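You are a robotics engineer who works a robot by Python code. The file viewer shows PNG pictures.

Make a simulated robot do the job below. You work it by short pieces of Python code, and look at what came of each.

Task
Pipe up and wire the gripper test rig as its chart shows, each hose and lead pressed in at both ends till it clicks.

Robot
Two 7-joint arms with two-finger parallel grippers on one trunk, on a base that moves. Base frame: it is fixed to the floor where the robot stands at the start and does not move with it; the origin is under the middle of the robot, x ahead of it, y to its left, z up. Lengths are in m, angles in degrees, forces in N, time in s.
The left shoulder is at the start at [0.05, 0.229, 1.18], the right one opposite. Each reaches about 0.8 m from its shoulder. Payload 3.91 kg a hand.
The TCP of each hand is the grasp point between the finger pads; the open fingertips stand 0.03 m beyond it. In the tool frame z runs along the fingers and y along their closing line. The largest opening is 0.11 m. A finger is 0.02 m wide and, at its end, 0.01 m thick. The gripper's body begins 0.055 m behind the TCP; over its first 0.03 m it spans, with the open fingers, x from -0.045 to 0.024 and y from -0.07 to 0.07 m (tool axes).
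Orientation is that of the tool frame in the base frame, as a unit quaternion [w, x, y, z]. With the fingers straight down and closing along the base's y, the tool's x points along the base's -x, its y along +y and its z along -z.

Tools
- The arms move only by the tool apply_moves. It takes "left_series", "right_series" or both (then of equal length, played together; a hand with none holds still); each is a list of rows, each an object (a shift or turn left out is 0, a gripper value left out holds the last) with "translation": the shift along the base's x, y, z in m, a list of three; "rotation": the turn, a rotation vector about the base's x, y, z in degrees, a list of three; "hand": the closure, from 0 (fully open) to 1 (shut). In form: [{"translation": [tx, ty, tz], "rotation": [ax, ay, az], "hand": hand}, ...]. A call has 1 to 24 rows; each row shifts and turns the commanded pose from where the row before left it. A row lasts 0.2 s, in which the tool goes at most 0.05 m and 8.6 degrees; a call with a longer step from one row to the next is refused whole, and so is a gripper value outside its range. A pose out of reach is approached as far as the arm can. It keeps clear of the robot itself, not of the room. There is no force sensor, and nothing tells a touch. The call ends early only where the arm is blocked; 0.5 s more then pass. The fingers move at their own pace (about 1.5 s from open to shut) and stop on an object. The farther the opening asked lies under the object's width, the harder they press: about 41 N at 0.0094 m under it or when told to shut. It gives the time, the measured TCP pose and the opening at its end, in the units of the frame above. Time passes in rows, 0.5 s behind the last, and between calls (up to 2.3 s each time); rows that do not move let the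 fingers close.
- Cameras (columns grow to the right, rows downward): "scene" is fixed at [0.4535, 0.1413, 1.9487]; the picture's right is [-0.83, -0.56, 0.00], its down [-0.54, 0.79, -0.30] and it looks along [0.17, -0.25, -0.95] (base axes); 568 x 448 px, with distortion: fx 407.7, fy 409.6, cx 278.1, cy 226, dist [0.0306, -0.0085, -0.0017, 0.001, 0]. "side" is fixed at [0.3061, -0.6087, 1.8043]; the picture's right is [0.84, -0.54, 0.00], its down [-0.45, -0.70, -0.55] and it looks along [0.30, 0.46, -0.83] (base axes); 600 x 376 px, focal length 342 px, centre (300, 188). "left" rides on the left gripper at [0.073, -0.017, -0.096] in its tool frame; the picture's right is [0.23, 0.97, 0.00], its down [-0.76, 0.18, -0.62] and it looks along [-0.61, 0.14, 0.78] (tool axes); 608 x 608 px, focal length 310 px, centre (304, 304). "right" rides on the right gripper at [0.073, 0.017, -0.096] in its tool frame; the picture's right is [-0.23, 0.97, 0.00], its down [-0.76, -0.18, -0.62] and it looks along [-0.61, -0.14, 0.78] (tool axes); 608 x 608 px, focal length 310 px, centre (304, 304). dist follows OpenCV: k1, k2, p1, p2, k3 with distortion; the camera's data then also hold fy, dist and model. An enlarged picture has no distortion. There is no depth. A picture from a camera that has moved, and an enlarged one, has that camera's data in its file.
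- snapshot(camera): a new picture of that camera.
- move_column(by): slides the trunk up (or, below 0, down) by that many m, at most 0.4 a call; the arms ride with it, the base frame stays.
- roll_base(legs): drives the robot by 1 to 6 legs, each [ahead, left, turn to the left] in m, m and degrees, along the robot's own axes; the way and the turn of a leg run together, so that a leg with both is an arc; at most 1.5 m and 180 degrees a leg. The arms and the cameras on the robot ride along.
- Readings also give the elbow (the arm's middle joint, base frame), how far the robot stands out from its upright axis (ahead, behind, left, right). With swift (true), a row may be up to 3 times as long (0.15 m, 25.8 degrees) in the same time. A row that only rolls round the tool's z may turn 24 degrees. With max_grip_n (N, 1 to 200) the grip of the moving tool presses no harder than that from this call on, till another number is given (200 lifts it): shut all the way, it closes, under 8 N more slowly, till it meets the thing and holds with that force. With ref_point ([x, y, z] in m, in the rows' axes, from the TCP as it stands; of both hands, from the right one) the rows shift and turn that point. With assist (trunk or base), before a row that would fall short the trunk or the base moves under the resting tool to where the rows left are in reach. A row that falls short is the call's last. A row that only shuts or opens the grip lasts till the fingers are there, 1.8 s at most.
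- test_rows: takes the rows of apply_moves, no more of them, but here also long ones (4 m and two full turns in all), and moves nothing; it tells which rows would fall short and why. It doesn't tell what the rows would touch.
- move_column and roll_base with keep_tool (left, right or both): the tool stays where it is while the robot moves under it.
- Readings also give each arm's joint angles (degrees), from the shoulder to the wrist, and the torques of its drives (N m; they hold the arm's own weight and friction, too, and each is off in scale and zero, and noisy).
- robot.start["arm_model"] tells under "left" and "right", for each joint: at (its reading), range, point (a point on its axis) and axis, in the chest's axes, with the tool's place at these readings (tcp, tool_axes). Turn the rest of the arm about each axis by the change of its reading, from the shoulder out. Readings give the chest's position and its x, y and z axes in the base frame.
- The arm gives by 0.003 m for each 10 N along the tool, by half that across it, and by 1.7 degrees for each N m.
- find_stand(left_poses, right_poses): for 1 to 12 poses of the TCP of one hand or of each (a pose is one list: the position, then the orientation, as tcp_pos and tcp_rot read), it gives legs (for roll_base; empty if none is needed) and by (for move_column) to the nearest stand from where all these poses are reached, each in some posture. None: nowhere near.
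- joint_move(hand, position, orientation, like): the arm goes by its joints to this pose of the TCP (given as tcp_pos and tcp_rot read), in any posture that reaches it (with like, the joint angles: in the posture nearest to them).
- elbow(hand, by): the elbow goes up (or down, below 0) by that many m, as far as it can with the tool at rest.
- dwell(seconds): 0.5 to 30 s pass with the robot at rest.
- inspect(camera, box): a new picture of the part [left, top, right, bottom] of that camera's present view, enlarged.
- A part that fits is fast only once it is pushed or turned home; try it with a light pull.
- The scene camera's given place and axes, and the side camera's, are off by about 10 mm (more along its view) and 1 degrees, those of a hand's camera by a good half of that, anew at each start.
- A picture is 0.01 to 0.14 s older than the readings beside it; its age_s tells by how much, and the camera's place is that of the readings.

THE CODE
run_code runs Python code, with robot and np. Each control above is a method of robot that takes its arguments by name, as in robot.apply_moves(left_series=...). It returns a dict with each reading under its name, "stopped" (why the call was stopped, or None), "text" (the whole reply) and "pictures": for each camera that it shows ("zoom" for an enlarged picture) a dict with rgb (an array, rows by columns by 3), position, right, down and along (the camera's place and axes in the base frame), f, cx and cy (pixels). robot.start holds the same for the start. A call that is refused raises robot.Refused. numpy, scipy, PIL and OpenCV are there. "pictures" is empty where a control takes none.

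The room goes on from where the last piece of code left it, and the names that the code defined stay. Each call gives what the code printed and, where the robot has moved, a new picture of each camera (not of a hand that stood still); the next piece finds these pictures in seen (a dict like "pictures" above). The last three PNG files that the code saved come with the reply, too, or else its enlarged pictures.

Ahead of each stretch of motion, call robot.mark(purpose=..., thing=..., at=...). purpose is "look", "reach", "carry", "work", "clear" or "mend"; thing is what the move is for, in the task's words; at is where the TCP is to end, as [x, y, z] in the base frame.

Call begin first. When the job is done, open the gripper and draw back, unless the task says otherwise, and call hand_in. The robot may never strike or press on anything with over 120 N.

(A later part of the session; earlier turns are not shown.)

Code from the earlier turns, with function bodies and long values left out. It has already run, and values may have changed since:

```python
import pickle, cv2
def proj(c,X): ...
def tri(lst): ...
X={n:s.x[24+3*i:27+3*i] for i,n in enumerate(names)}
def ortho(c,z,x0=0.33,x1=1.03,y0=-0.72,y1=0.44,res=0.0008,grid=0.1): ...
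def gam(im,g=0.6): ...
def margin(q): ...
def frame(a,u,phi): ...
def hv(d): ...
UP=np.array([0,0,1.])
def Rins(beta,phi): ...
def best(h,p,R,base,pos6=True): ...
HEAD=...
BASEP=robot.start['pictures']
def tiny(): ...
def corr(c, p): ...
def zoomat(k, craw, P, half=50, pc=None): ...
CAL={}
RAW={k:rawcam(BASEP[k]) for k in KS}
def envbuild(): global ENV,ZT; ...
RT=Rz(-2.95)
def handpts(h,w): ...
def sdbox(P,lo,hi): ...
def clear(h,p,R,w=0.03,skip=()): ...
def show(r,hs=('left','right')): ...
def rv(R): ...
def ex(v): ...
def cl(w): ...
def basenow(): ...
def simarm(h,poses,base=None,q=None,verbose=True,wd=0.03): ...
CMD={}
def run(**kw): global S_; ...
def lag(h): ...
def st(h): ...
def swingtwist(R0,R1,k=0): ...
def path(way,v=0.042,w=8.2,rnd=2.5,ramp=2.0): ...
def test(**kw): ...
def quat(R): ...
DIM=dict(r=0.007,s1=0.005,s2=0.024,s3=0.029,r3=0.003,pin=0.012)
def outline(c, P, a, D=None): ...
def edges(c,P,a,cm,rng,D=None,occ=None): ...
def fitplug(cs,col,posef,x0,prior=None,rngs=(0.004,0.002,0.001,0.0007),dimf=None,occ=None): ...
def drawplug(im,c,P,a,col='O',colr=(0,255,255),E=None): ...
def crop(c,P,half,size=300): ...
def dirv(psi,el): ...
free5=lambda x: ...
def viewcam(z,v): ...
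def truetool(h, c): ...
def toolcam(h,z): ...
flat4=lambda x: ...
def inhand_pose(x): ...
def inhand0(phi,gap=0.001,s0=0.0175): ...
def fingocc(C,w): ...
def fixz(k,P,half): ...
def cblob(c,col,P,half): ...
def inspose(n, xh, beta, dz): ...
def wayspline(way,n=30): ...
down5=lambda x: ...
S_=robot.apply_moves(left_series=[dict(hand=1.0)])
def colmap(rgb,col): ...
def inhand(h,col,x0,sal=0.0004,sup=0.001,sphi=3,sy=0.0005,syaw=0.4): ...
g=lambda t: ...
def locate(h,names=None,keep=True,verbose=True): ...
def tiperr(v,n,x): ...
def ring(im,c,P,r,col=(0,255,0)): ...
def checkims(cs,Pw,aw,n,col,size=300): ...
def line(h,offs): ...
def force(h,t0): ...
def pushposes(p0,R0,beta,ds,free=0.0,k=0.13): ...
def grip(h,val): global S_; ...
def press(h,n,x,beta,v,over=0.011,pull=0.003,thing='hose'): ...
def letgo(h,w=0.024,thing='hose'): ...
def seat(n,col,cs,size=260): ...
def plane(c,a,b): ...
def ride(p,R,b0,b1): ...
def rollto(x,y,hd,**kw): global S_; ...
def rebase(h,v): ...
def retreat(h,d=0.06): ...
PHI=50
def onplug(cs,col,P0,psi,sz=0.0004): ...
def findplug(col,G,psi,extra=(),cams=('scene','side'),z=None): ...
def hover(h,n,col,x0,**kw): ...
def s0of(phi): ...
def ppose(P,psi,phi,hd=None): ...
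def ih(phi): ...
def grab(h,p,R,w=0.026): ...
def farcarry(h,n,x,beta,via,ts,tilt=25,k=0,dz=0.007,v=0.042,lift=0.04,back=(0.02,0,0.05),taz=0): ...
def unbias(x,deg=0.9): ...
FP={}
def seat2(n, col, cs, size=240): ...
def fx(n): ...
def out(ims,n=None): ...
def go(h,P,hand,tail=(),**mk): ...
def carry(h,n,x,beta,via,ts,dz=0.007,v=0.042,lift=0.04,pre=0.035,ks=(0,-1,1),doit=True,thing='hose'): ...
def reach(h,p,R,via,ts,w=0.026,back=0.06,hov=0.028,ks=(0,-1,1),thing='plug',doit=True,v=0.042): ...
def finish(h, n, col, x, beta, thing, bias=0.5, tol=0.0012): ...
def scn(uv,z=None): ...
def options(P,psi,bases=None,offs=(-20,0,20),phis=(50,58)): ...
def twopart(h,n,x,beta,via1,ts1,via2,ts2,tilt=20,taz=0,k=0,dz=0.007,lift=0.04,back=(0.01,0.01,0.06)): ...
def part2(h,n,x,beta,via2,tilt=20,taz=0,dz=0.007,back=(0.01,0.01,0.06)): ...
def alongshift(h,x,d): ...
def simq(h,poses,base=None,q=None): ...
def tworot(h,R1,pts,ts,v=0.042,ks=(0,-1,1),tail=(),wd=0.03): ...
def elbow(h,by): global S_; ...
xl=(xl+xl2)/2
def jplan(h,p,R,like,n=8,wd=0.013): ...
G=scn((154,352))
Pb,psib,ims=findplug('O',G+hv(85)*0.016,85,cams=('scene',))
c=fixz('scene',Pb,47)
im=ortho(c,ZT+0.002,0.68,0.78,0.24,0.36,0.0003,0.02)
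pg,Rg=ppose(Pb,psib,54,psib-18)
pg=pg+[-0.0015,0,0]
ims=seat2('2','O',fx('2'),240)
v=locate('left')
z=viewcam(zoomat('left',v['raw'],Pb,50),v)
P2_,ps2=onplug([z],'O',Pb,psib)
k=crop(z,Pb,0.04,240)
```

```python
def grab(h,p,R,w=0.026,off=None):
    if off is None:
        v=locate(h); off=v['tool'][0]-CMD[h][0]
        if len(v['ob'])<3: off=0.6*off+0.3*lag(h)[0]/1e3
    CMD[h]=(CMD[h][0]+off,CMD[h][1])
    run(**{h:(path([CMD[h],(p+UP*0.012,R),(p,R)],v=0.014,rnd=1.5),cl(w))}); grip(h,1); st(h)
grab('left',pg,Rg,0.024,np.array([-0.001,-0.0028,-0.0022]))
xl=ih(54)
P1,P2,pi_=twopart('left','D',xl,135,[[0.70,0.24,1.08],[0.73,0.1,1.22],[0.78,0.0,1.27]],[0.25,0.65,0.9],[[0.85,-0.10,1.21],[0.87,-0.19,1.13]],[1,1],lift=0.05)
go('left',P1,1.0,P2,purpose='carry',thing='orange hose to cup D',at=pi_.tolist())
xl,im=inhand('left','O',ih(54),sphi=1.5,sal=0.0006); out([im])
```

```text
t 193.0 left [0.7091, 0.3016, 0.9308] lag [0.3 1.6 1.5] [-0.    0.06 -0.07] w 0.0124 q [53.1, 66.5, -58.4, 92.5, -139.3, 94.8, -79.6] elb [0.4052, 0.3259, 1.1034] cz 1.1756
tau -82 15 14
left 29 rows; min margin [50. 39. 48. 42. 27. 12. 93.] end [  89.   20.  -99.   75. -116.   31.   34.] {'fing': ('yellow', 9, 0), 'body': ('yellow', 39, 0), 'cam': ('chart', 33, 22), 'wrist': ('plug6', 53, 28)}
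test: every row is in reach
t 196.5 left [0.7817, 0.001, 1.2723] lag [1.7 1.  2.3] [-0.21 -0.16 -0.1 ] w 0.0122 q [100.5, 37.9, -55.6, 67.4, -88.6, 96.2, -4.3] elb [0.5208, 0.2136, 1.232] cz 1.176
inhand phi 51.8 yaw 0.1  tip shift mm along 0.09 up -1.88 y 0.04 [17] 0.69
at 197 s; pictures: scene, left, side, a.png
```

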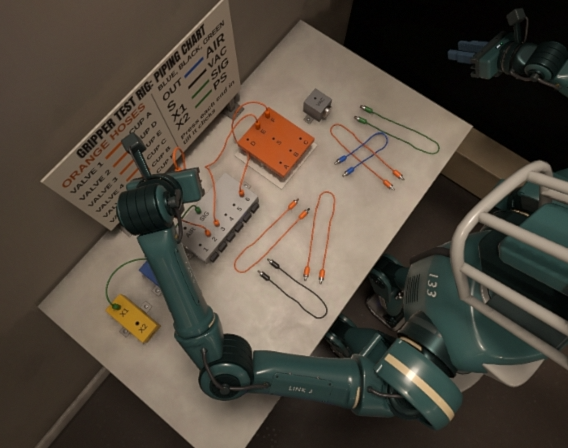

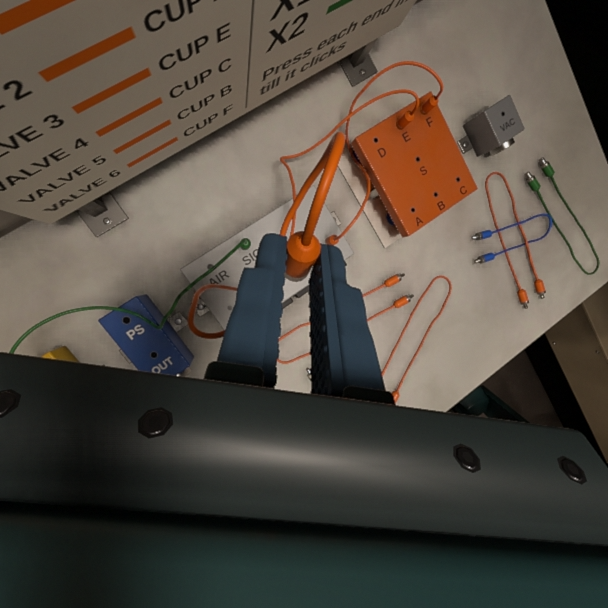

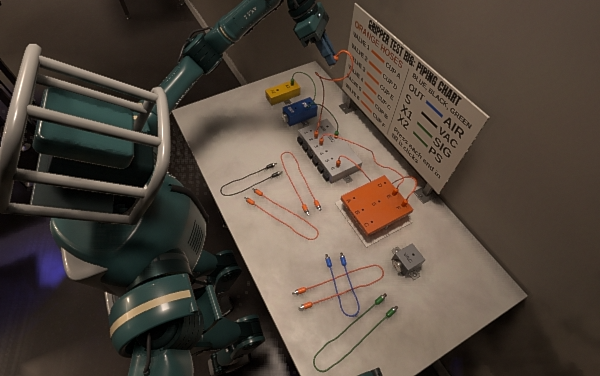

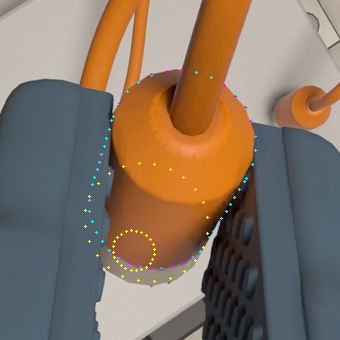

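```python
def sidecheck(h,x,col,v,cams=('side',),size=300):
    tp,tR=v['tool']; P,a=inhand_pose(x); Pw=tp+tR@P; aw=tR@a; o=[]
    for k in cams:
        c=crop(fixz(k,Pw,50 if k=='side' else 47),Pw,0.024,size); im=drawplug(gam(c['rgb'],0.7).copy(),c,Pw,aw,col)
        print(k,'px per mm along',np.round(proj(c,Pw+aw*0.001)-proj(c,Pw),1),'tip px',np.round(proj(c,Pw+aw*0.0115))); o.append(im)
    return o
v=locate('left'); out(sidecheck('left',xl,'O',v,size=400))
```

```text
left sees 1 PS OUT A B C D S VAC | cost 4.1 sd [0.42 0.5  0.16] true-cmd [0.99 2.32 2.4 ] [-0.23 -0.02 -0.22]
side px per mm along [-3.2  6.8] tip px [164. 277.]
at 197 s; pictures: a.png
```

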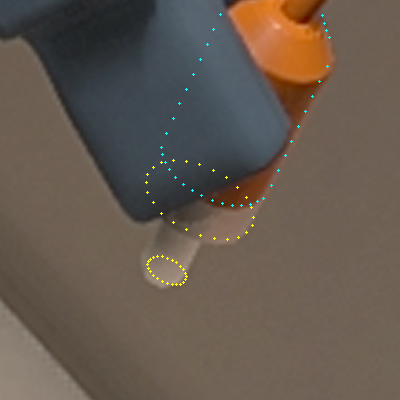

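```python
rebase('left',v); xl=alongshift('left',unbias(xl,0.7),0.0004)
go('left',part2('left','D',xl,138,[[0.85,-0.10,1.21],[0.87,-0.19,1.13]]),1.0)
v=locate('left'); e,Pw,aw=tiperr(v,'D',xl)
out(checkims([fixz('side',Pw,50),viewcam(zoomat('left',v['raw'],Pw,50),v)],Pw,aw,'D','O',300))
```

```text
left 14 rows; min margin [ 67.  37.  62.  42.  40.  21. 140.] end [  80.   20.  -85.   75. -124.   42.   32.] {'fing': ('plugE', 21, 13), 'body': ('plug6', 51, 13), 'cam': ('chart', 33, 7), 'wrist': ('plug6', 59, 13)}
test: every row is in reach
t 200.0 left [0.821, -0.2437, 1.0064] lag [-0.2 -1.3 -1.2] [-0.07  0.19  0.3 ] w 0.0122 q [73.8, 18.5, -74.2, 75.1, -128.8, 47.2, 27.2] elb [0.5472, 0.1086, 1.0977] cz 1.176
left sees C S VAC | cost 0.6 sd [0.22 0.27 0.41] true-cmd [-0.55  1.02 -1.77] [-0.08  0.2   0.34]
 tip-port mm [-0.6   1.07  5.19] lean deg [-0.2  -0.08]
at 200 s; pictures: scene, left, side, a.png
```

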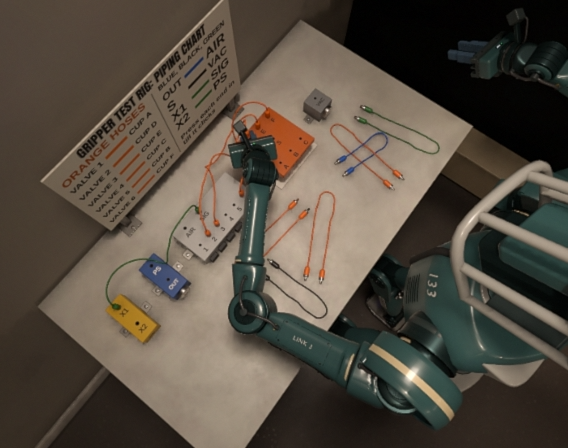

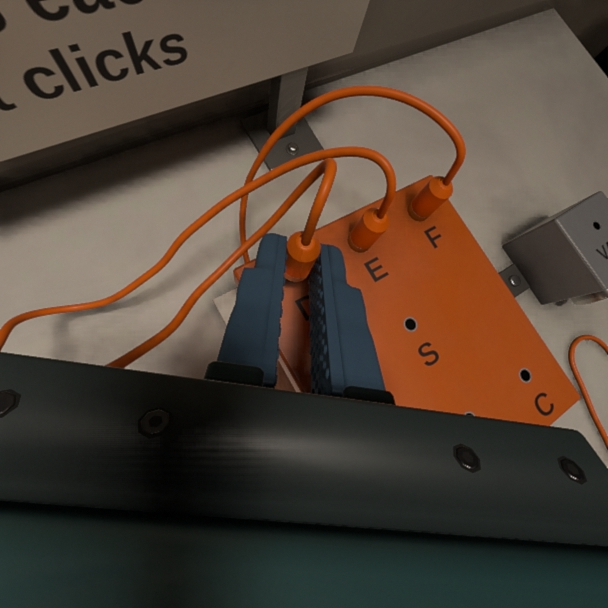

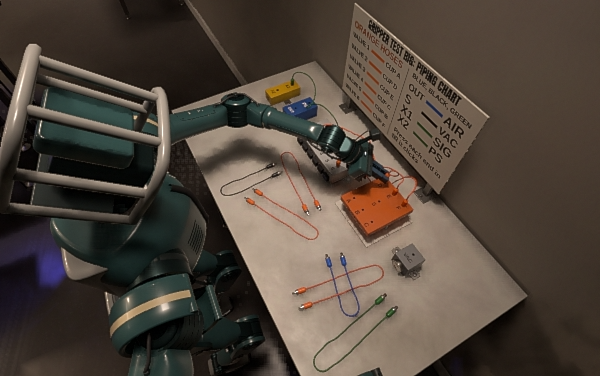

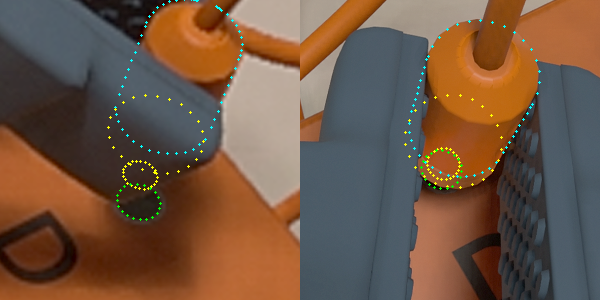

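```python
ok=press('left','D',xl,138,v,over=0.012,thing='orange hose')
if ok: letgo('left',thing='orange hose at cup D')
for n in ('Ka','Kb','G2a','G2b','Ba','Bb'): FP[n]=findplug(n[0],X[n+'_c'],HEAD[n],cams=('scene','side') if n[0]!='K' else ('side',))
for n in ('Ka','Kb'): options(*FP[n][:2],bases=[basenow(),(0.12,-0.16,-3,1.18)],offs=(-15,0,15),phis=(50,56))
out(FP['Ka'][2]+FP['Kb'][2])
```

```text
tip-port mm [-0.6   1.07  5.19] lean deg [-0.2  -0.08]
pressed F [ 1.3  0.2 15.7] give [-0.5  0.5  9.9] ['C', 'S'] tip-port mm [  0.22  -0.46 -11.75] lean deg [0.11 0.12]
pulled  F [ 1.6 -2.7 -9. ] give [-0.1  0.5 -4.4] tip-port mm [  0.24  -0.43 -11.57] lean deg [-0.38  0.3 ]
HOLDS
K [0.6068 0.0119 0.9053] heading 0.3 [33] 2.57
K [ 0.6046 -0.0283  0.9054] heading -1.9 [36] 2.94
G [ 0.6354 -0.5139  0.9051] heading 6.7 [38, 41] 1.12
G [ 0.6396 -0.5535  0.905 ] heading 6.7 [40, 41] 1.04
B [ 0.6102 -0.366   0.9045] heading 68.2 [30, 38] 1.18
B [ 0.5728 -0.3475  0.9047] heading 71.7 [34, 38] 1.21
left [ 0.17 -0.15 -7.9   1.18] -15/50:1(38) -15/56:3(53) +0/50:1(38) +0/56:3(53) +15/50:4(38) +15/56:6(53)
right [ 0.17 -0.15 -7.9   1.18] -15/50:-(38) -15/56:-(53) +0/50:1(38) +0/56:1(53) +15/50:8(38) +15/56:7(53)
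left [ 0.12 -0.16 -3.    1.18] -15/50:14(38) -15/56:17(53) +0/50:14(38) +0/56:17(53) +15/50:17(38) +15/56:19(53)
right [ 0.12 -0.16 -3.    1.18] -15/50:-(38) -15/56:-(53) +0/50:4(38) +0/56:4(53) +15/50:11(38) +15/56:10(53)
left [ 0.17 -0.15 -7.9   1.18] -15/50:2(38) -15/56:4(53) +0/50:3(38) +0/56:5(53) +15/50:7(38) +15/56:8(53)
right [ 0.17 -0.15 -7.9   1.18] -15/50:1(38) -15/56:2(53) +0/50:8(38) +0/56:8(53) +15/50:14(38) +15/56:13(53)
left [ 0.12 -0.16 -3.    1.18] -15/50:15(38) -15/56:18(53) +0/50:16(38) +0/56:18(53) +15/50:19(38) +15/56:21(53)
right [ 0.12 -0.16 -3.    1.18] -15/50:4(38) -15/56:5(53) +0/50:11(38) +0/56:11(53) +15/50:17(38) +15/56:17(53)
at 204 s; pictures: scene, left, side, a.png
```

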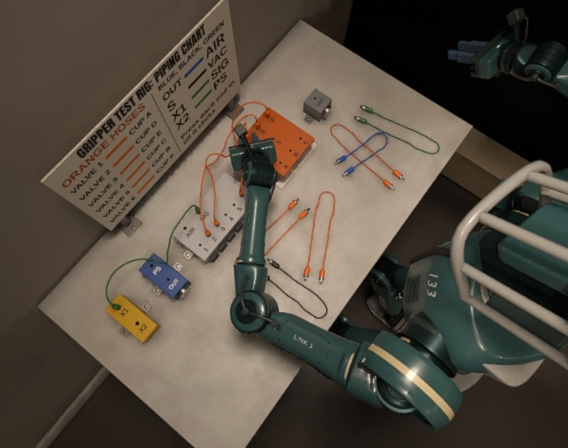

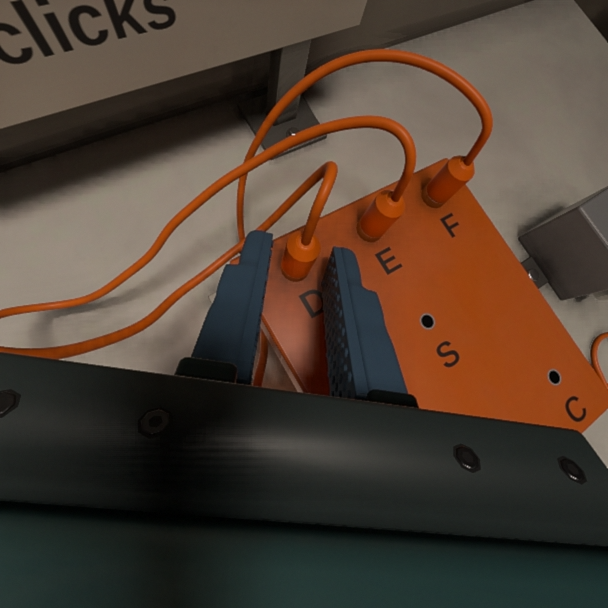

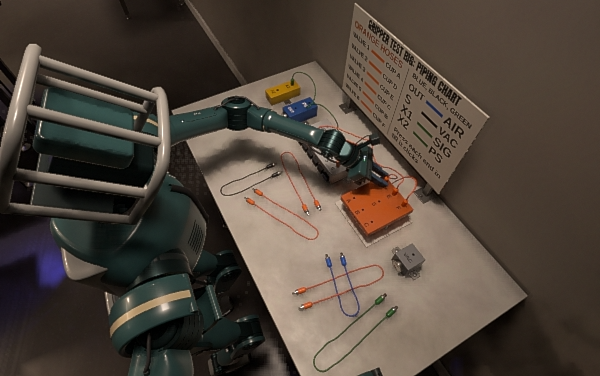

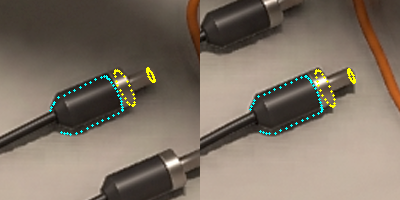

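```python
x50=ih(50)
RS=[ppose(*FP['G2a'][:2],50),ppose(*FP['Ba'][:2],50),ppose(FP['Kb'][0],-2,52,6),ppose(np.array([0.62,-0.01,0.905]),125,52),inspose('PS',x50,195,0),inspose('AIR',x50,170,0),inspose('S',x50,205,0),inspose('VAC',x50,200,0)]
LS=[(np.array([0.60,0.21,0.945]),Rins(150,50)),inspose('X2',x50,150,0),inspose('OUT',x50,155,0)]
res_=[]
for bx in (0.10,0.13,0.16):
  for by in (-0.04,0.02,0.08):
    for hd in (0,8,16):
        b=(bx,by,hd,1.18); m=[best('right',*a,b) for a in RS]+[best('left',*a,b) for a in LS]; m=[-1 if q is None else int(margin(q)) for q in m]; res_.append((min(m),b,m))
for r in sorted(res_,reverse=True)[:6]: print(r)
tiny()
```

```text
(19, (0.1, -0.04, 16, 1.18), [32, 49, 23, 44, 19, 31, 49, 62, 41, 40, 39])
(18, (0.13, -0.04, 16, 1.18), [31, 43, 18, 48, 24, 31, 41, 55, 34, 53, 45])
(17, (0.13, 0.02, 8, 1.18), [36, 55, 17, 44, 23, 31, 53, 69, 25, 64, 44])
(17, (0.1, 0.08, 8, 1.18), [44, 45, 17, 38, 30, 32, 69, 42, 22, 54, 40])
(17, (0.1, 0.02, 8, 1.18), [38, 53, 22, 40, 17, 29, 61, 60, 30, 59, 47])
(16, (0.13, 0.08, 0, 1.18), [34, 46, 18, 38, 21, 29, 68, 45, 16, 54, 33])
at 204 s; pictures: t.png
```

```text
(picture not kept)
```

```python
B3=(0.12,-0.02,12,1.18); b0=basenow()
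pg,Rg=ppose(*FP['G2b'][:2],PHI)
pp,Rp=ride(pg+UP*0.15-hv(7)*0.02,Rg,B3,b0); print(pp)
PR=tworot('right',Rp,[(CMD['right'][0]+pp)/2+UP*0.02,pp],[0.5,1])
pl,Rl=ride(np.array([0.52,0.37,1.10]),Rins(150,50),B3,b0); print(pl)
PLf=tworot('left',Rl,[CMD['left'][0]-CMD['left'][1][:,2]*0.08,[0.70,-0.08,1.12],pl],[0,0.5,1],v=0.03,ks=(0,))
if test(left=PLf,right=PR):
    robot.mark(purpose='clear',thing='orange hose at cup D',at=pl.tolist())
    run(left=(PLf,cl(0.04)),right=(PR,cl(0.026))); st('left'); st('right')
    ims=seat2('D','O',fx('D'),240); out(ims)
    robot.mark(purpose='reach',thing='green lead for PS and X2',at=pg.tolist()); rollto(*B3[:3]); show(S_)
```

```text
[ 0.4271 -0.8167  1.0784]
tau 180 score 114 right 28 rows; min margin [67. 28. 57. 17. 59. 61.  8.] end [ 55. 119. -64.  99. -64.  43. 163.] {'fing': ('table', 183, 6), 'body': ('table', 208, 0), 'cam': ('table', 205, 27), 'wrist': ('table', 232, 0)}
elbow low [ 0.0341 -0.6521  1.1483]
[0.6782 0.081  1.1   ]
tau 5 score 16 left 16 rows; min margin [ 80.  42.  67.  25.  34.  57. 137.] end [ 89.  84. -80. 116. -76.  49. -13.] {'fing': ('plugD', 4, 0), 'body': ('plug6', 41, 0), 'cam': ('plugD', 112, 0), 'wrist': ('plug6', 48, 0)}
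elbow low [0.546  0.1144 1.0913]
test: every row is in reach
t 210.8 left [0.6788, 0.0797, 1.0993] lag [ 0.6 -1.3 -0.7] [ 0.02 -0.37  0.25] w 0.0401 q [68.9, 83.3, -58.7, 116.1, -78.6, 50.9, -11.9] elb [0.3439, 0.3674, 1.1665] cz 1.1761
t 210.8 right [0.4278, -0.8171, 1.0784] lag [ 0.7 -0.4 -0. ] [-0.17  0.12 -0.02] w 0.0261 q [107.4, 113.3, -91.2, 99.0, -88.0, 66.3, 169.9] elb [0.049, -0.6577, 1.1449] cz 1.1761
seat D [ 1.39 -0.15 -1.43] [6, 6] 0.45
roll None [0.1227, -0.0226, 11.9]
stopped None t 213.0 base [0.1227, -0.0226, 11.9] chest [0.1194, -0.0212, 1.1764]
left [0.5204, 0.3668, 1.101] [0.106, 0.875, -0.233, 0.41] w 0.0401 q [68.9, 83.3, -58.7, 116.1, -78.6, 50.9, -11.9] elb [0.1136, 0.5218, 1.1676]
right [0.5912, -0.5619, 1.0783] [0.341, -0.055, 0.938, 0.02] w 0.0261 q [107.4, 113.2, -91.2, 98.9, -88.0, 66.2, 169.9] elb [0.1804, -0.5414, 1.1443]
at 213 s; pictures: scene, right, left, side, a.png
```

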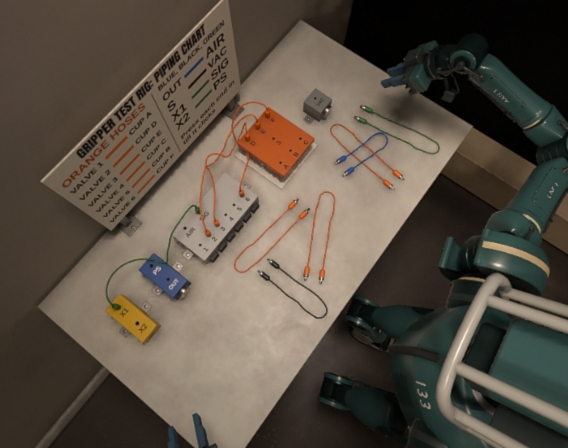

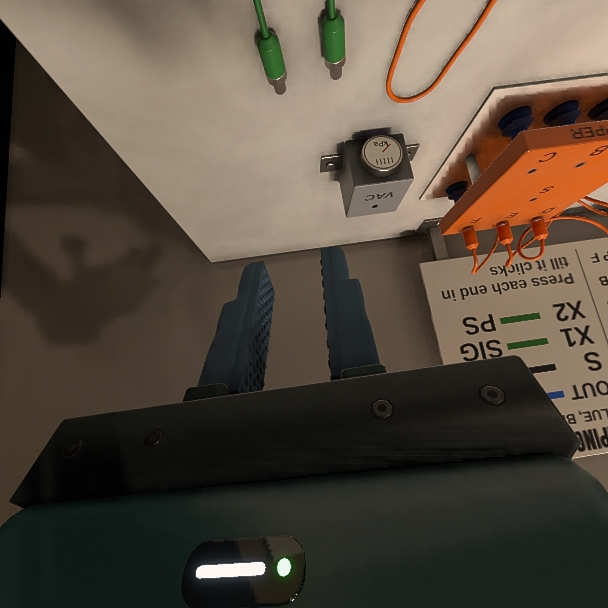

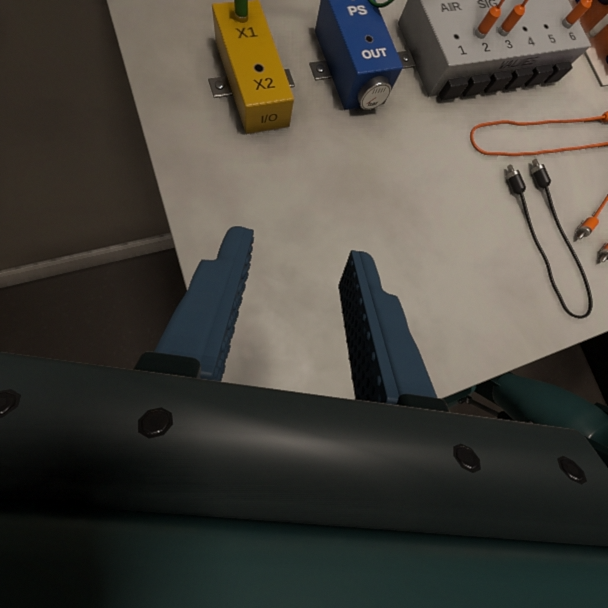

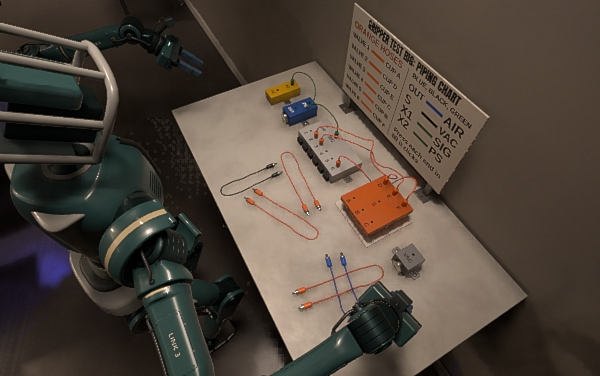

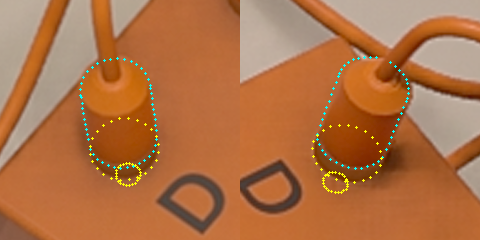

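```python
rebase('right',locate('right')); rebase('left',locate('left'))
P=path(wayspline([CMD['right'],(pg+UP*0.07,Rg),(pg+UP*0.028,Rg)]),v=0.035); Q,E,j=simq('right',P+[(pg,Rg)]); print(np.round(Q[-1]),E[-1],j)
go('right',P,cl(0.026),[(pg,Rg)],purpose='reach',thing='green lead for PS and X2, first plug',at=pg.tolist())
grab('right',pg,Rg); xr=ih(PHI)
pi_,Ri=inspose('PS',xr,195,0.018); Rt=ex(np.radians(35)*hv(30+90))@Ri; p,R=CMD['right']
for k in (-1,0,1):
    f=swingtwist(R,Rt,k)
    if abs(f.tau)<330:
        P=path(wayspline([CMD['right'],(p+UP*0.04,R),(np.array([0.59,-0.545,1.15]),f(0.35)),(np.array([0.57,-0.53,1.31]),f(0.7)),(np.array([0.56,-0.51,1.43]),f(1))]))
        Q,E,j=simq('right',P); print(k,round(f.tau),len(P),j,None if Q is None else (np.round(Q[::6]),E[:,2].min()))
tiny()
```

```text
right sees B C S VAC | cost 1.6 sd [0.42 0.5  0.42] true-cmd [-1.05  0.89 -0.77] [-0.04 -0.04 -0.02]
left sees 1 4 5 OUT X2 | cost 1.2 sd [0.45 0.56 0.58] true-cmd [-0.34  1.71 -2.13] [-0.11  0.03  0.02]
[ 69. 106. -94.  94. -74.  26. 163.] [ 0.2159 -0.5448  1.1992] 0
test: every row is in reach
t 214.6 right [0.6101, -0.558, 0.958] lag [ 0.8 -0.9  1.6] [-0.15  0.03  0.12] w 0.0261 q [104.5, 110.9, -112.5, 95.6, -88.0, 42.3, 167.4] elb [0.1929, -0.5438, 1.1475] cz 1.1793
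right sees C S VAC | cost 1.7 sd [0.33 0.42 0.41] true-cmd [-0.65  0.03  0.35] [-0.07  0.03  0.11]
t 216.7 right [0.6086, -0.5564, 0.9294] lag [-0.7  0.7  1. ] [ 0.   -0.06  0.05] w 0.0121 q [103.2, 109.8, -116.4, 94.4, -86.6, 37.0, 166.3] elb [0.1968, -0.5417, 1.1476] cz 1.1749
-1 -194 30 0 (array([[ 100.,  109., -113.,   95.,  -86.,   38.,  167.],
       [  99.,  108.,  -84.,   97.,  -87.,   70.,  132.],
       [  97.,   99.,  -60.,   91.,  -90.,   97.,   91.],
       [  31.,  109.,   -0.,   82.,  -77.,   97.,   59.],
       [   9.,  131.,    7.,   61.,  -56.,  101.,    4.]]), np.float64(1.1531115020154254))
0 166 24 2 (array([[ 100.,  109., -112.,   95.,  -86.,   38.,  167.],
       [   1.,  143.,  -51.,   98.,    6.,   30.,  161.],
       [  35.,  120.,  -21.,   88.,  114.,  -79.,   82.],
       [  12.,  130.,    4.,   66.,  123.,  -97.,  124.]]), np.float64(1.1531517684676151))
at 217 s; pictures: scene, right, side, t.png
```

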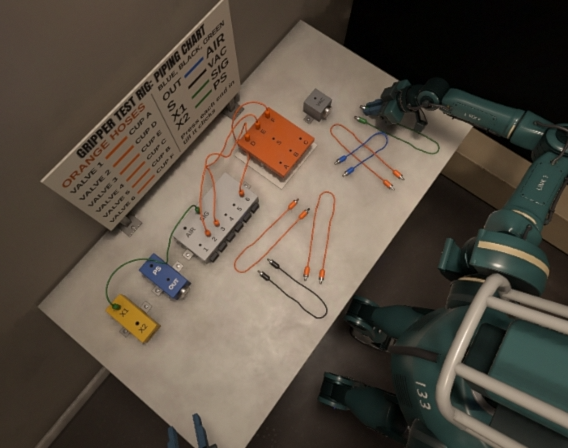

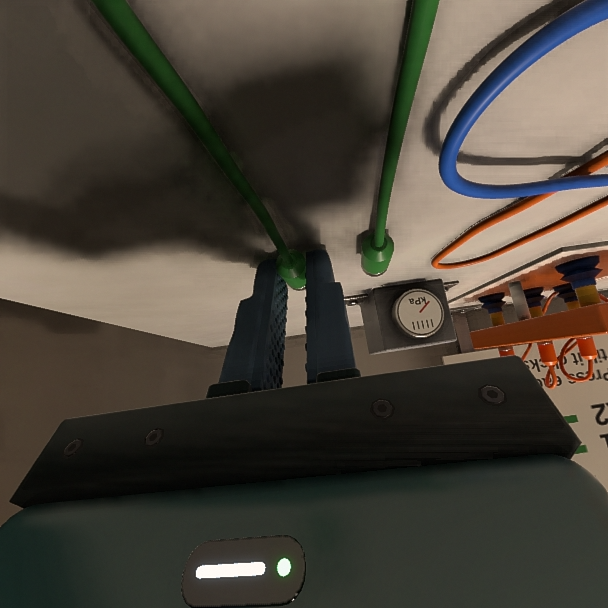

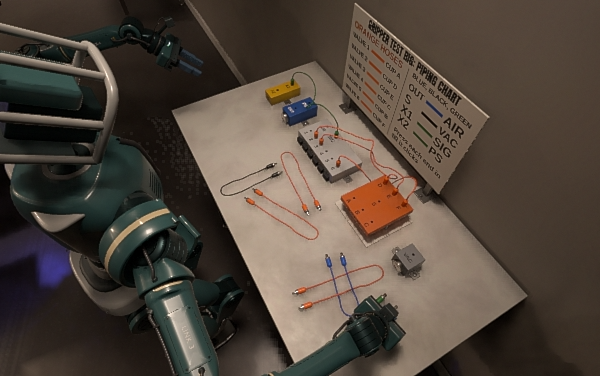

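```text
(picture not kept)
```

```python
f=swingtwist(R,Rt,-1); END=np.array([0.55,0.15,1.43])
def liftpath(a,b,c_,ts): return path(wayspline([CMD['right'],(p+UP*0.04,R),(np.array(a),f(ts[0])),(np.array(b),f(ts[1])),(np.array(c_),f(ts[2]))],50))
for a,b,c_,ts in (([0.66,-0.50,1.08],[0.66,-0.45,1.25],[0.60,-0.42,1.43],(0.35,0.7,1)),([0.68,-0.53,1.06],[0.68,-0.48,1.22],[0.60,-0.45,1.43],(0.3,0.65,1)),([0.62,-0.45,1.06],[0.62,-0.40,1.22],[0.58,-0.40,1.43],(0.3,0.65,1)),([0.66,-0.44,1.05],[0.66,-0.40,1.2],[0.60,-0.40,1.43],(0.4,0.7,1))):
    P=liftpath(a,b,c_,ts); P2=path([P[-1],(END,Rt)],v=0.035,ramp=5); Q,E,j=simq('right',P+P2); print(a,len(P),len(P2),j,None if Q is None else np.round(Q[[8,14,len(P)-1,-1]]).tolist())
```

```text
[0.66, -0.5, 1.08] 30 22 9 None
[0.68, -0.53, 1.06] 30 23 9 None
[0.62, -0.45, 1.06] 30 21 9 None
[0.66, -0.44, 1.05] 30 21 9 None
at 217 s; pictures: none, as the robot has not moved
```

```python
Rt=ex(np.radians(20)*hv(50+90))@inspose('PS',xr,220,0)[1]
f=[swingtwist(R,Rt,k) for k in (-1,0,1) if -360<swingtwist(R,Rt,k).tau<0][0]; print(f.tau); END=np.array([0.56,0.14,1.415])
for a,b,c_,ts in (([0.66,-0.50,1.08],[0.66,-0.45,1.25],[0.60,-0.42,1.415],(0.35,0.7,1)),([0.68,-0.53,1.06],[0.68,-0.48,1.22],[0.60,-0.45,1.415],(0.3,0.65,1)),([0.62,-0.45,1.06],[0.62,-0.40,1.22],[0.58,-0.40,1.415],(0.3,0.65,1)),([0.66,-0.44,1.05],[0.66,-0.40,1.2],[0.60,-0.40,1.415],(0.4,0.7,1))):
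    P=liftpath(a,b,c_,ts); P2=path([P[-1],(END,Rt)],v=0.035,ramp=5); Q,E,j=simq('right',P+P2); print(a,len(P),len(P2),j,None if Q is None else np.round(Q[[8,14,len(P)-1,-1]]).astype(int).tolist())
```

```text
-209.93889328592604
[0.66, -0.5, 1.08] 32 22 0 [[96, 101, -89, 93, -84, 60, 118], [105, 94, -82, 91, -84, 78, 79], [161, 58, -113, 55, -68, 114, -27], [144, -4, -96, 45, -59, 93, 25]]
[0.68, -0.53, 1.06] 32 22 0 [[85, 96, -81, 85, -81, 59, 113], [43, 91, -23, 82, -82, 77, 73], [162, 56, -118, 48, -67, 114, -34], [144, -4, -96, 45, -59, 93, 25]]
[0.62, -0.45, 1.06] 32 21 0 [[90, 106, -85, 109, -90, 58, 131], [93, 99, -71, 109, -85, 76, 93], [162, 60, -111, 63, -67, 115, -20], [144, -4, -96, 45, -59, 93, 25]]
[0.66, -0.44, 1.05] 32 21 0 [[95, 102, -94, 101, -88, 53, 124], [95, 95, -83, 102, -88, 66, 89], [159, 58, -109, 58, -68, 114, -23], [144, -4, -96, 45, -59, 93, 25]]
at 217 s; pictures: none, as the robot has not moved
```

```python
Rtop=ex(np.radians(15)*hv(20+90))@inspose('PS',xr,185,0)[1]
f=[swingtwist(R,Rtop,k) for k in (-1,0,1) if -360<swingtwist(R,Rtop,k).tau<0][0]; print(f.tau)
P=liftpath([0.735,-0.52,1.08],[0.72,-0.49,1.24],[0.61,-0.47,1.41],(0.35,0.7,1)); P2=path(wayspline([P[-1],(np.array([0.56,-0.2,1.42]),ex(0.5*rv(Rt@Rtop.T))@Rtop),(END,Rt)]),v=0.035,ramp=5)
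Q=simarm('right',P+P2,wd=0.013); print(np.round(Q[::5]).astype(int).tolist(),len(P),len(P2))
go('right',P,1.0,purpose='carry',thing='green lead to PS',at=END.tolist())
xr,im=inhand('right','G',ih(PHI),sphi=1.5); out([im])
```

```text
-181.43087226177312
right 51 rows; min margin [10. 19. 35. 43. 63.  3.  5.] end [144.  -4. -96.  45. -59.  93.  25.] {'fing': ('table', 11, 0), 'body': ('table', 67, 0), 'cam': ('table', 47, 0), 'wrist': ('table', 90, 0)}
[[100, 109, -112, 95, -86, 38, 167], [90, 97, -88, 87, -87, 52, 140], [108, 85, -96, 77, -91, 64, 105], [104, 82, -82, 77, -95, 75, 84], [116, 74, -75, 71, -100, 93, 46], [148, 67, -93, 67, -96, 109, 8], [158, 64, -102, 70, -89, 112, 5], [159, 56, -102, 85, -72, 109, 23], [152, 37, -97, 83, -64, 100, 33], [146, 12, -95, 64, -61, 94, 32], [144, -4, -96, 45, -59, 93, 25]] 28 23
test: every row is in reach
t 223.3 right [0.611, -0.471, 1.4106] lag [ 1.  -1.   0.6] [ 0.1  -0.15 -0.18] w 0.012 q [148.3, 64.8, -87.6, 65.1, -98.6, 115.1, 0.3] elb [0.3511, -0.4844, 1.3067] cz 1.1767
inhand phi 48.5 yaw -0.6  tip shift mm along -0.02 up -0.66 y -0.40 [15] 0.58
at 223 s; pictures: scene, right, side, a.png
```

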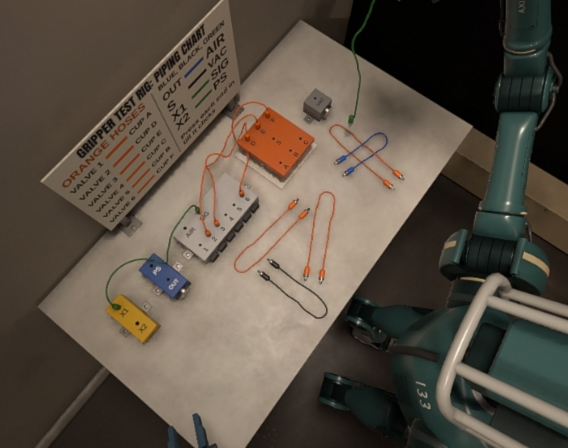

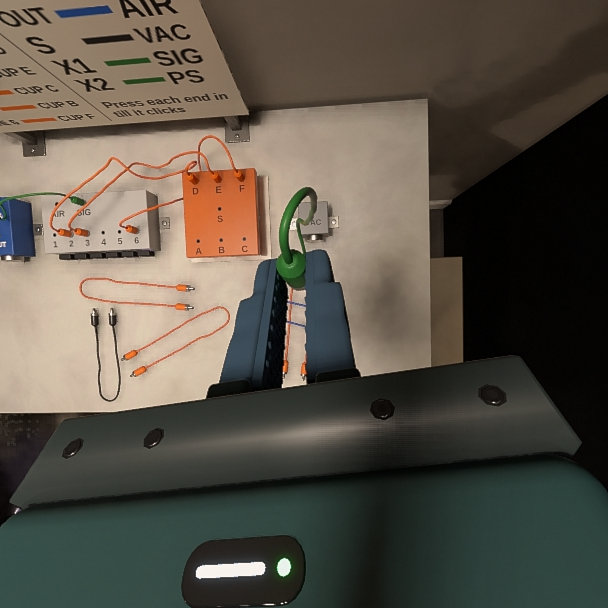

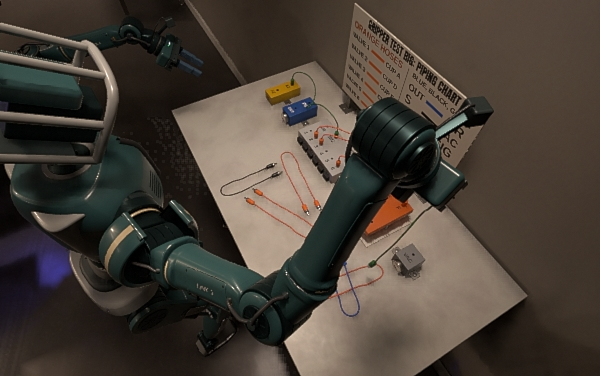

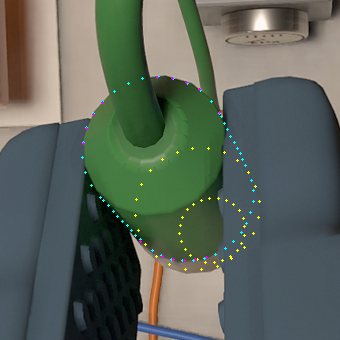

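```python
def undist(uv):
    b=BASEP['scene']; K=np.array([[b['f'],0,b['cx']],[0,b['fy'],b['cy']],[0,0,1]]); n=cv2.undistortPoints(np.array([[uv]],float),K,b['dist'])[0,0]; return (b['cx']+b['f']*n[0],b['cy']+b['f']*n[1])
def tri2(a,b): return tri([(corr(RAW['scene'],CAL['scene']),undist(a)),(corr(RAW['side'],CAL['side']),b)])
H=tri2((351.5,119.5),(372.5,264.5)); print(H,H-CMD['right'][0])
```

```text
[ 0.6324 -0.447   0.9935] [ 0.0224  0.023  -0.4165]
at 223 s; pictures: none, as the robot has not moved
```

```python
END=np.array([0.57,0.13,1.385])
P2=path(wayspline([CMD['right'],(np.array([0.565,-0.2,1.405]),ex(0.5*rv(Rt@Rtop.T))@Rtop),(END,Rt)]),v=0.036,ramp=6.5); print(len(P2))
P3=path([P2[-1],(END-UP*0.042,Rt)],v=0.008)
go('right',P2,1.0,P3); run(right=(P3,1.0)); S_=robot.dwell(seconds=3)
G=END+[0.03,0.04,-0.46]; G[2]=0.925; out([gam(crop(c,G,0.1,330)['rgb'],0.8) for c in (fixz('scene',G,55),fixz('side',G,55))])
```

```text
24
test: every row is in reach
t 231.0 right [0.5708, 0.129, 1.385] lag [ 0.8 -1.  -0. ] [ 0.18  0.03 -0.05] w 0.012 q [135.8, 1.6, -85.2, 56.2, -72.1, 94.3, 31.4] elb [0.427, -0.1782, 1.4001] cz 1.1758
at 236 s; pictures: scene, right, side, a.png
```

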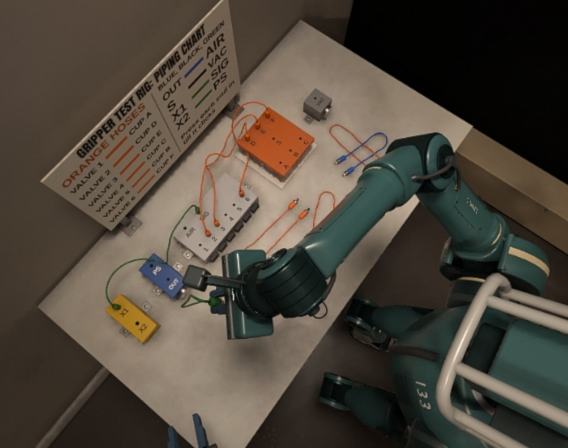

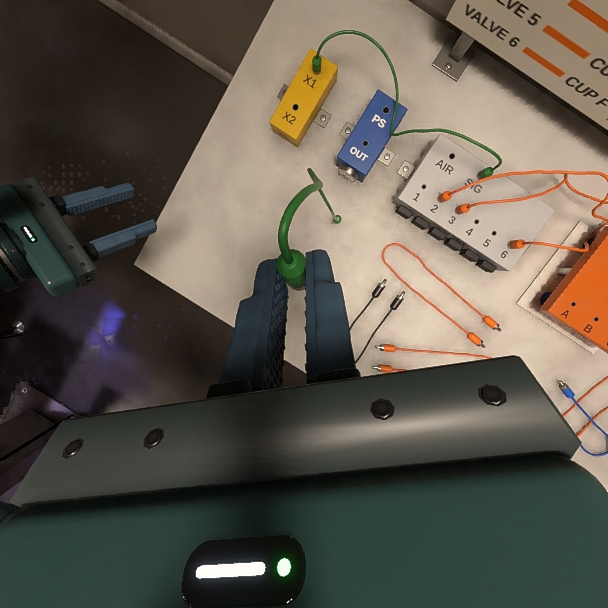

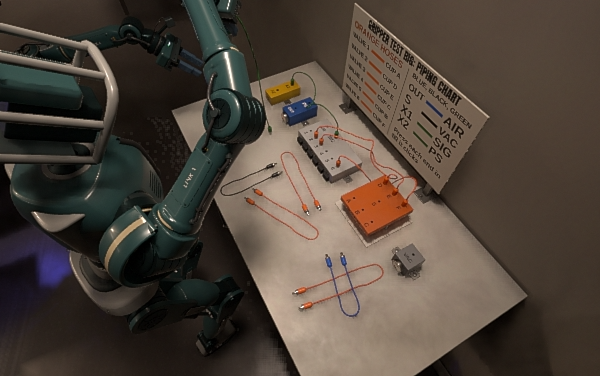

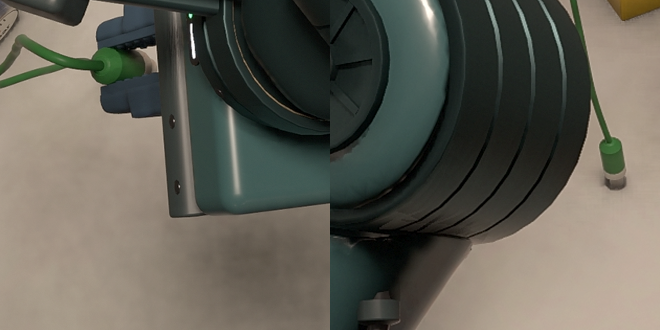

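```python
def hanging(col,G,views,fixed=('side',),size=220):
    cs=[fixz(k,G,50 if k=='side' else 47) for k in fixed]+[viewcam(zoomat(v['k'],v['raw'],G,50),v) for v in views]
    G=tri([cblob(k,col,G,0.03) for k in cs])
    x,ne,md,E=fitplug(cs,col,down5,np.r_[G-UP*0.016,0,0],prior=[0.01,0.01,0.01,0.05,0.05]); P,a=down5(x); print(G,P,a,ne,round(md,2))
    return P,a,[drawplug(gam(k['rgb'],0.8).copy(),k,P,a,col) for k in [crop(c,P-a*0.01,0.03,size) for c in cs]]
vr=locate('right'); vl=locate('left')
G=tri([(corr(RAW['side'],CAL['side']),(269.5,128.5)),(viewcam(vr['raw'],vr),(337.5,218.5))]); print(G)
PP,PA,ims=hanging('G',G,[vl,vr]); out(ims)
```

```text
right sees 1 4 5 AIR PS OUT X2 A B | cost 0.3 sd [0.51 0.58 0.38] true-cmd [ 0.51 -0.78  0.29] [ 0.2   0.06 -0.13]
left sees 1 4 5 OUT X2 | cost 0.8 sd [0.44 0.56 0.58] true-cmd [-0.47  0.25  0.33] [0.02 0.03 0.06]
[0.6648 0.1411 0.9278]
[0.6651 0.1393 0.9258] [0.6666 0.1403 0.9093] [ 0.1095 -0.0064 -0.994 ] [59, 41, 47] 1.21
at 236 s; pictures: a.png
```

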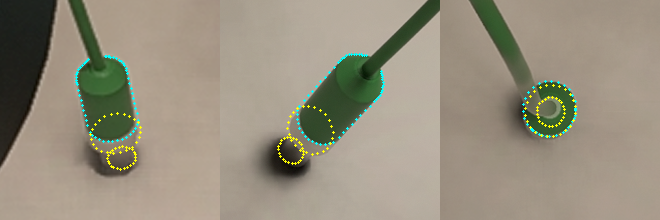

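```python
def takehang(h,PP,PA,beta,col,via=(),phi=52,thing='plug',w=0.036):
    u=hv(beta); u=u-(u@PA)*PA; u/=np.linalg.norm(u); R=frame(PA,u,phi); p=PP-PA*0.0195-R@[0,0,0.019]
    x0=np.r_[R.T@(PP-p),np.radians(phi)/10,0]; pre=p+u*0.04+UP*0.006
    P=tworot(h,R,list(via)+[pre+u*0.04+UP*0.04,pre],[0.5]*len(via)+[1,1],tail=[(p,R)],wd=w,v=0.035)
    go(h,P,cl(w),[(p,R)],purpose='reach',thing=thing,at=p.tolist())
    v=locate(h); off=v['tool'][0]-CMD[h][0]
    if len(v['ob'])<3: off=0.6*off+0.3*lag(h)[0]/1e3
    CMD[h]=(CMD[h][0]+off,CMD[h][1]); run(**{h:(path([CMD[h],(p,R)],v=0.014),cl(w))}); grip(h,1); st(h)
    return x0
rebase('left',vl); rebase('right',vr)
xl0=takehang('left',PP,PA,150,'G',thing='green lead, hanging plug for X2')
xl,im=inhand('left','G',xl0,sal=0.0008,sup=0.003,sphi=4); v=locate('left'); out([im]+sidecheck('left',xl,'G',v,size=340))
```

```text
tau 2 score 55 left 12 rows; min margin [ 96.  61.  73.  20.  21.  65. 140.] end [  53.   38.  -68.  103. -142.   40.   25.] {'fing': ('table', 15, 11), 'body': ('table', 34, 11), 'cam': ('table', 131, 11), 'wrist': ('table', 57, 11)}
elbow low [0.2894 0.4291 1.0281]
test: every row is in reach
t 238.8 left [0.616, 0.1677, 0.9409] lag [ 0.1 -0.4 -0. ] [ 0.    0.11 -0.25] w 0.0362 q [52.3, 45.2, -69.0, 110.9, -143.4, 39.5, 28.9] elb [0.2586, 0.4551, 1.0391] cz 1.1749
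left sees  | cost 0.0 sd [0.9 0.9 0.9] true-cmd [-0.01 -0.45 -0.73] [ 0.1   0.12 -0.03]
t 240.8 left [0.6509, 0.1472, 0.9406] lag [ 0.6 -0.8  1.7] [ 0.13  0.18 -0.21] w 0.0122 q [55.5, 38.4, -70.3, 103.0, -142.0, 39.4, 27.3] elb [0.2945, 0.4293, 1.0401] cz 1.1754
inhand phi 52.1 yaw -0.0  tip shift mm along 0.02 up 2.64 y 0.05 [5] 0.25
left sees 4 5 OUT | cost 1.0 sd [0.42 0.35 0.34] true-cmd [-0.09  0.98  1.74] [ 0.09  0.13 -0.08]
side px per mm along [1.1 4.6] tip px [183. 222.]
at 241 s; pictures: scene, left, side, a.png
```

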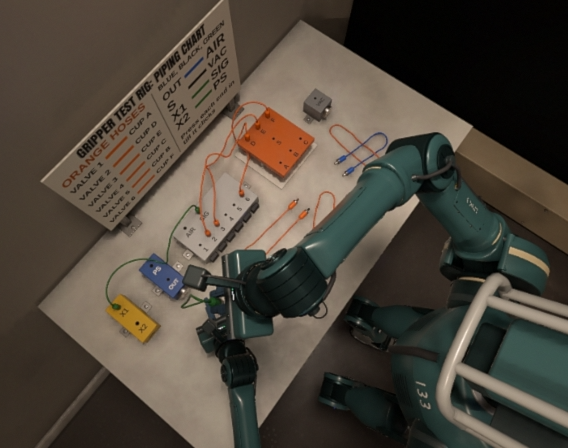

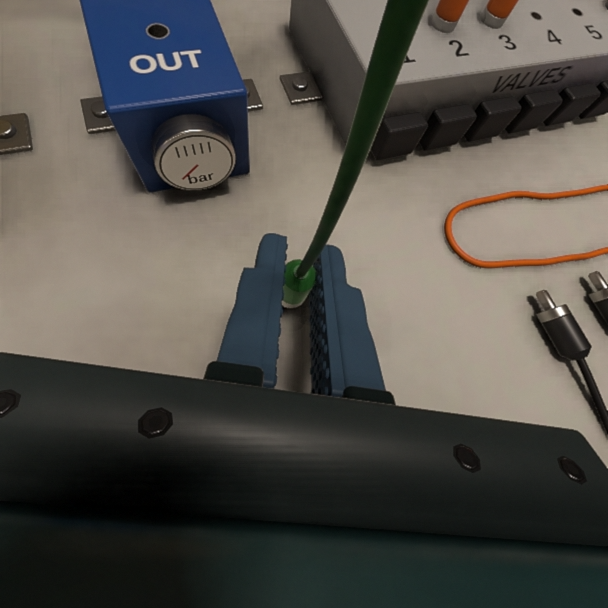

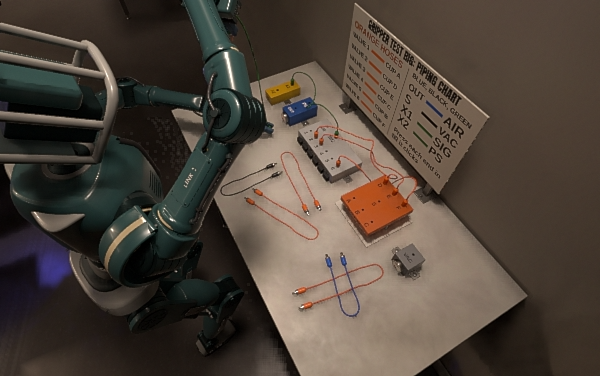

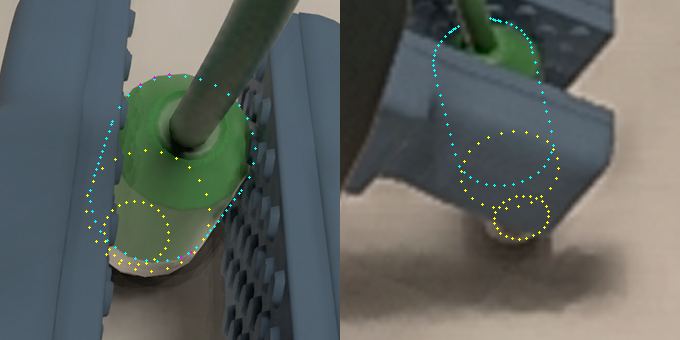

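```python
src=open('lib6.py').read(); a_=src.index('def edges'); b_=src.index('def fitplug')
e2=src[a_:b_].replace('g[i]<0.3','g[i]<(0.13 if li==0 else 0.22)'); open('lib18.py','w').write(e2); exec(e2)
tp,tR=v['tool']; P,a=inhand_pose(xl); d=(tp+tR@(P+a*0.0115))[2]-ZT; print(d)
xl,im=inhand('left','G',alongshift('left',xl,d),sal=0.0004,sup=0.002,sphi=4); out([im]+sidecheck('left',xl,'G',v,size=340))
```

```text
0.001114634608134768
inhand phi 54.1 yaw 0.2  tip shift mm along -0.01 up 0.83 y 0.14 [16] 0.46
side px per mm along [0.9 4.6] tip px [180. 222.]
at 241 s; pictures: a.png
```

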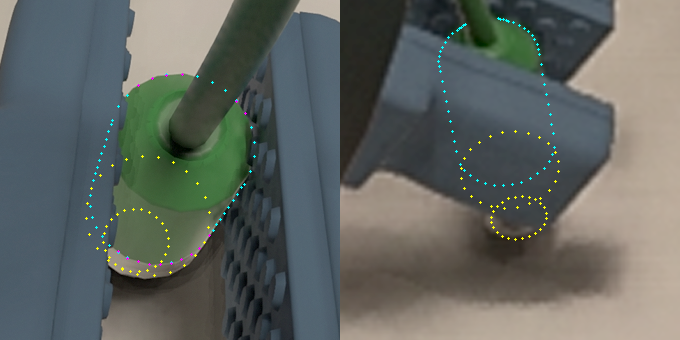

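```python
rebase('left',v)
xl=unbias(xl,0.5); xr=unbias(xr,0.8)
pl,Rl=inspose('X2',xl,148,DIM['pin']+0.007); pr,Rr=inspose('PS',xr,203,DIM['pin']+0.008)
p,R=CMD['left']; PLf=path(wayspline([CMD['left'],(p+[0,0.005,0.035],R),(np.array([0.68,0.26,1.04]),Rl),(pl+UP*0.035,Rl),(pl,Rl)]),v=0.02)
PR=path(wayspline([CMD['right'],(np.array([0.68,0.12,1.22]),ex(0.5*rv(Rr@Rt.T))@Rt),(pr+[-0.02,-0.005,0.08],Rr),(pr+UP*0.025,Rr),(pr,Rr)]),v=0.028)
PLf=[CMD['left']]*2+PLf; Q=simarm('left',PLf,wd=0.013); Q=simarm('right',PR,wd=0.013)
def handgap(PA_,PB_):
    n=max(len(PA_),len(PB_)); from scipy.spatial import cKDTree; m=9
    A=np.concatenate(list(handpts('left',0.02).values())); B=np.concatenate(list(handpts('right',0.02).values()))
    for i in range(n):
        a=PA_[min(i,len(PA_)-1)]; b=PB_[min(i,len(PB_)-1)]; m=min(m,cKDTree(a[0]+A@a[1].T).query(b[0]+B@b[1].T)[0].min())
    return round(m,3)
print('hand gap',handgap(PLf,PR))
if handgap(PLf,PR)>0.04 and test(left=PLf,right=PR):
    robot.mark(purpose='carry',thing='green lead, ends to PS and X2',at=pr.tolist()); run(left=(PLf,1.0),right=(PR,1.0)); st('left'); st('right')
    vr=locate('right'); er,Pr,ar=tiperr(vr,'PS',xr); vl=locate('left'); el,Pl,al=tiperr(vl,'X2',xl)
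    out(checkims([viewcam(zoomat('right',vr['raw'],Pr,50),vr),viewcam(zoomat('left',vl['raw'],Pr,50),vl)],Pr,ar,'PS','G',260)+checkims([viewcam(zoomat('left',vl['raw'],Pl,50),vl),viewcam(zoomat('right',vr['raw'],Pl,50),vr)],Pl,al,'X2','G',260))
```

```text
left 19 rows; min margin [ 99.  55.  77.  38.  22.  68. 141.] end [ 68.  32. -62.  61. -89.  44. -31.] {'fing': ('table', 17, 0), 'body': ('table', 36, 0), 'cam': ('table', 133, 0), 'wrist': ('table', 59, 0)}
right 18 rows; min margin [ 36.  23.  41.  46.  43.  28. 115.] end [  90.   -0. -103.   48. -121.   45.   56.] {'fing': ('blue', 23, 17), 'body': ('blue', 55, 17), 'cam': ('plug2', 141, 17), 'wrist': ('plug2', 87, 17)}
hand gap 0.086
test: every row is in reach
t 245.0 left [0.7688, 0.2917, 0.988] lag [-0.  -0.6 -1. ] [ 0.02 -0.35  0.18] w 0.0122 q [68.9, 32.7, -64.2, 61.2, -88.1, 42.7, -30.3] elb [0.3397, 0.4158, 1.0878] cz 1.1768
t 245.0 right [0.8168, 0.1483, 0.9988] lag [-0.2  0.5 -0.2] [-0.25 -0.1   0.1 ] w 0.012 q [93.5, -1.1, -112.0, 48.2, -114.9, 41.4, 58.9] elb [0.5119, -0.1473, 1.1905] cz 1.1768
right sees AIR X2 | cost 3.1 sd [0.49 0.39 0.12] true-cmd [-0.74  0.58  0.08] [-0.27 -0.08  0.09]
 tip-port mm [-0.69  0.41  8.07] lean deg [ 0.08 -0.27]
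left sees 1 OUT | cost 0.5 sd [0.26 0.37 0.68] true-cmd [-0.61  0.37 -1.16] [ 0.   -0.2   0.26]
 tip-port mm [-0.42  0.42  5.88] lean deg [0.2 0. ]
at 245 s; pictures: scene, right, left, side, a.png
```

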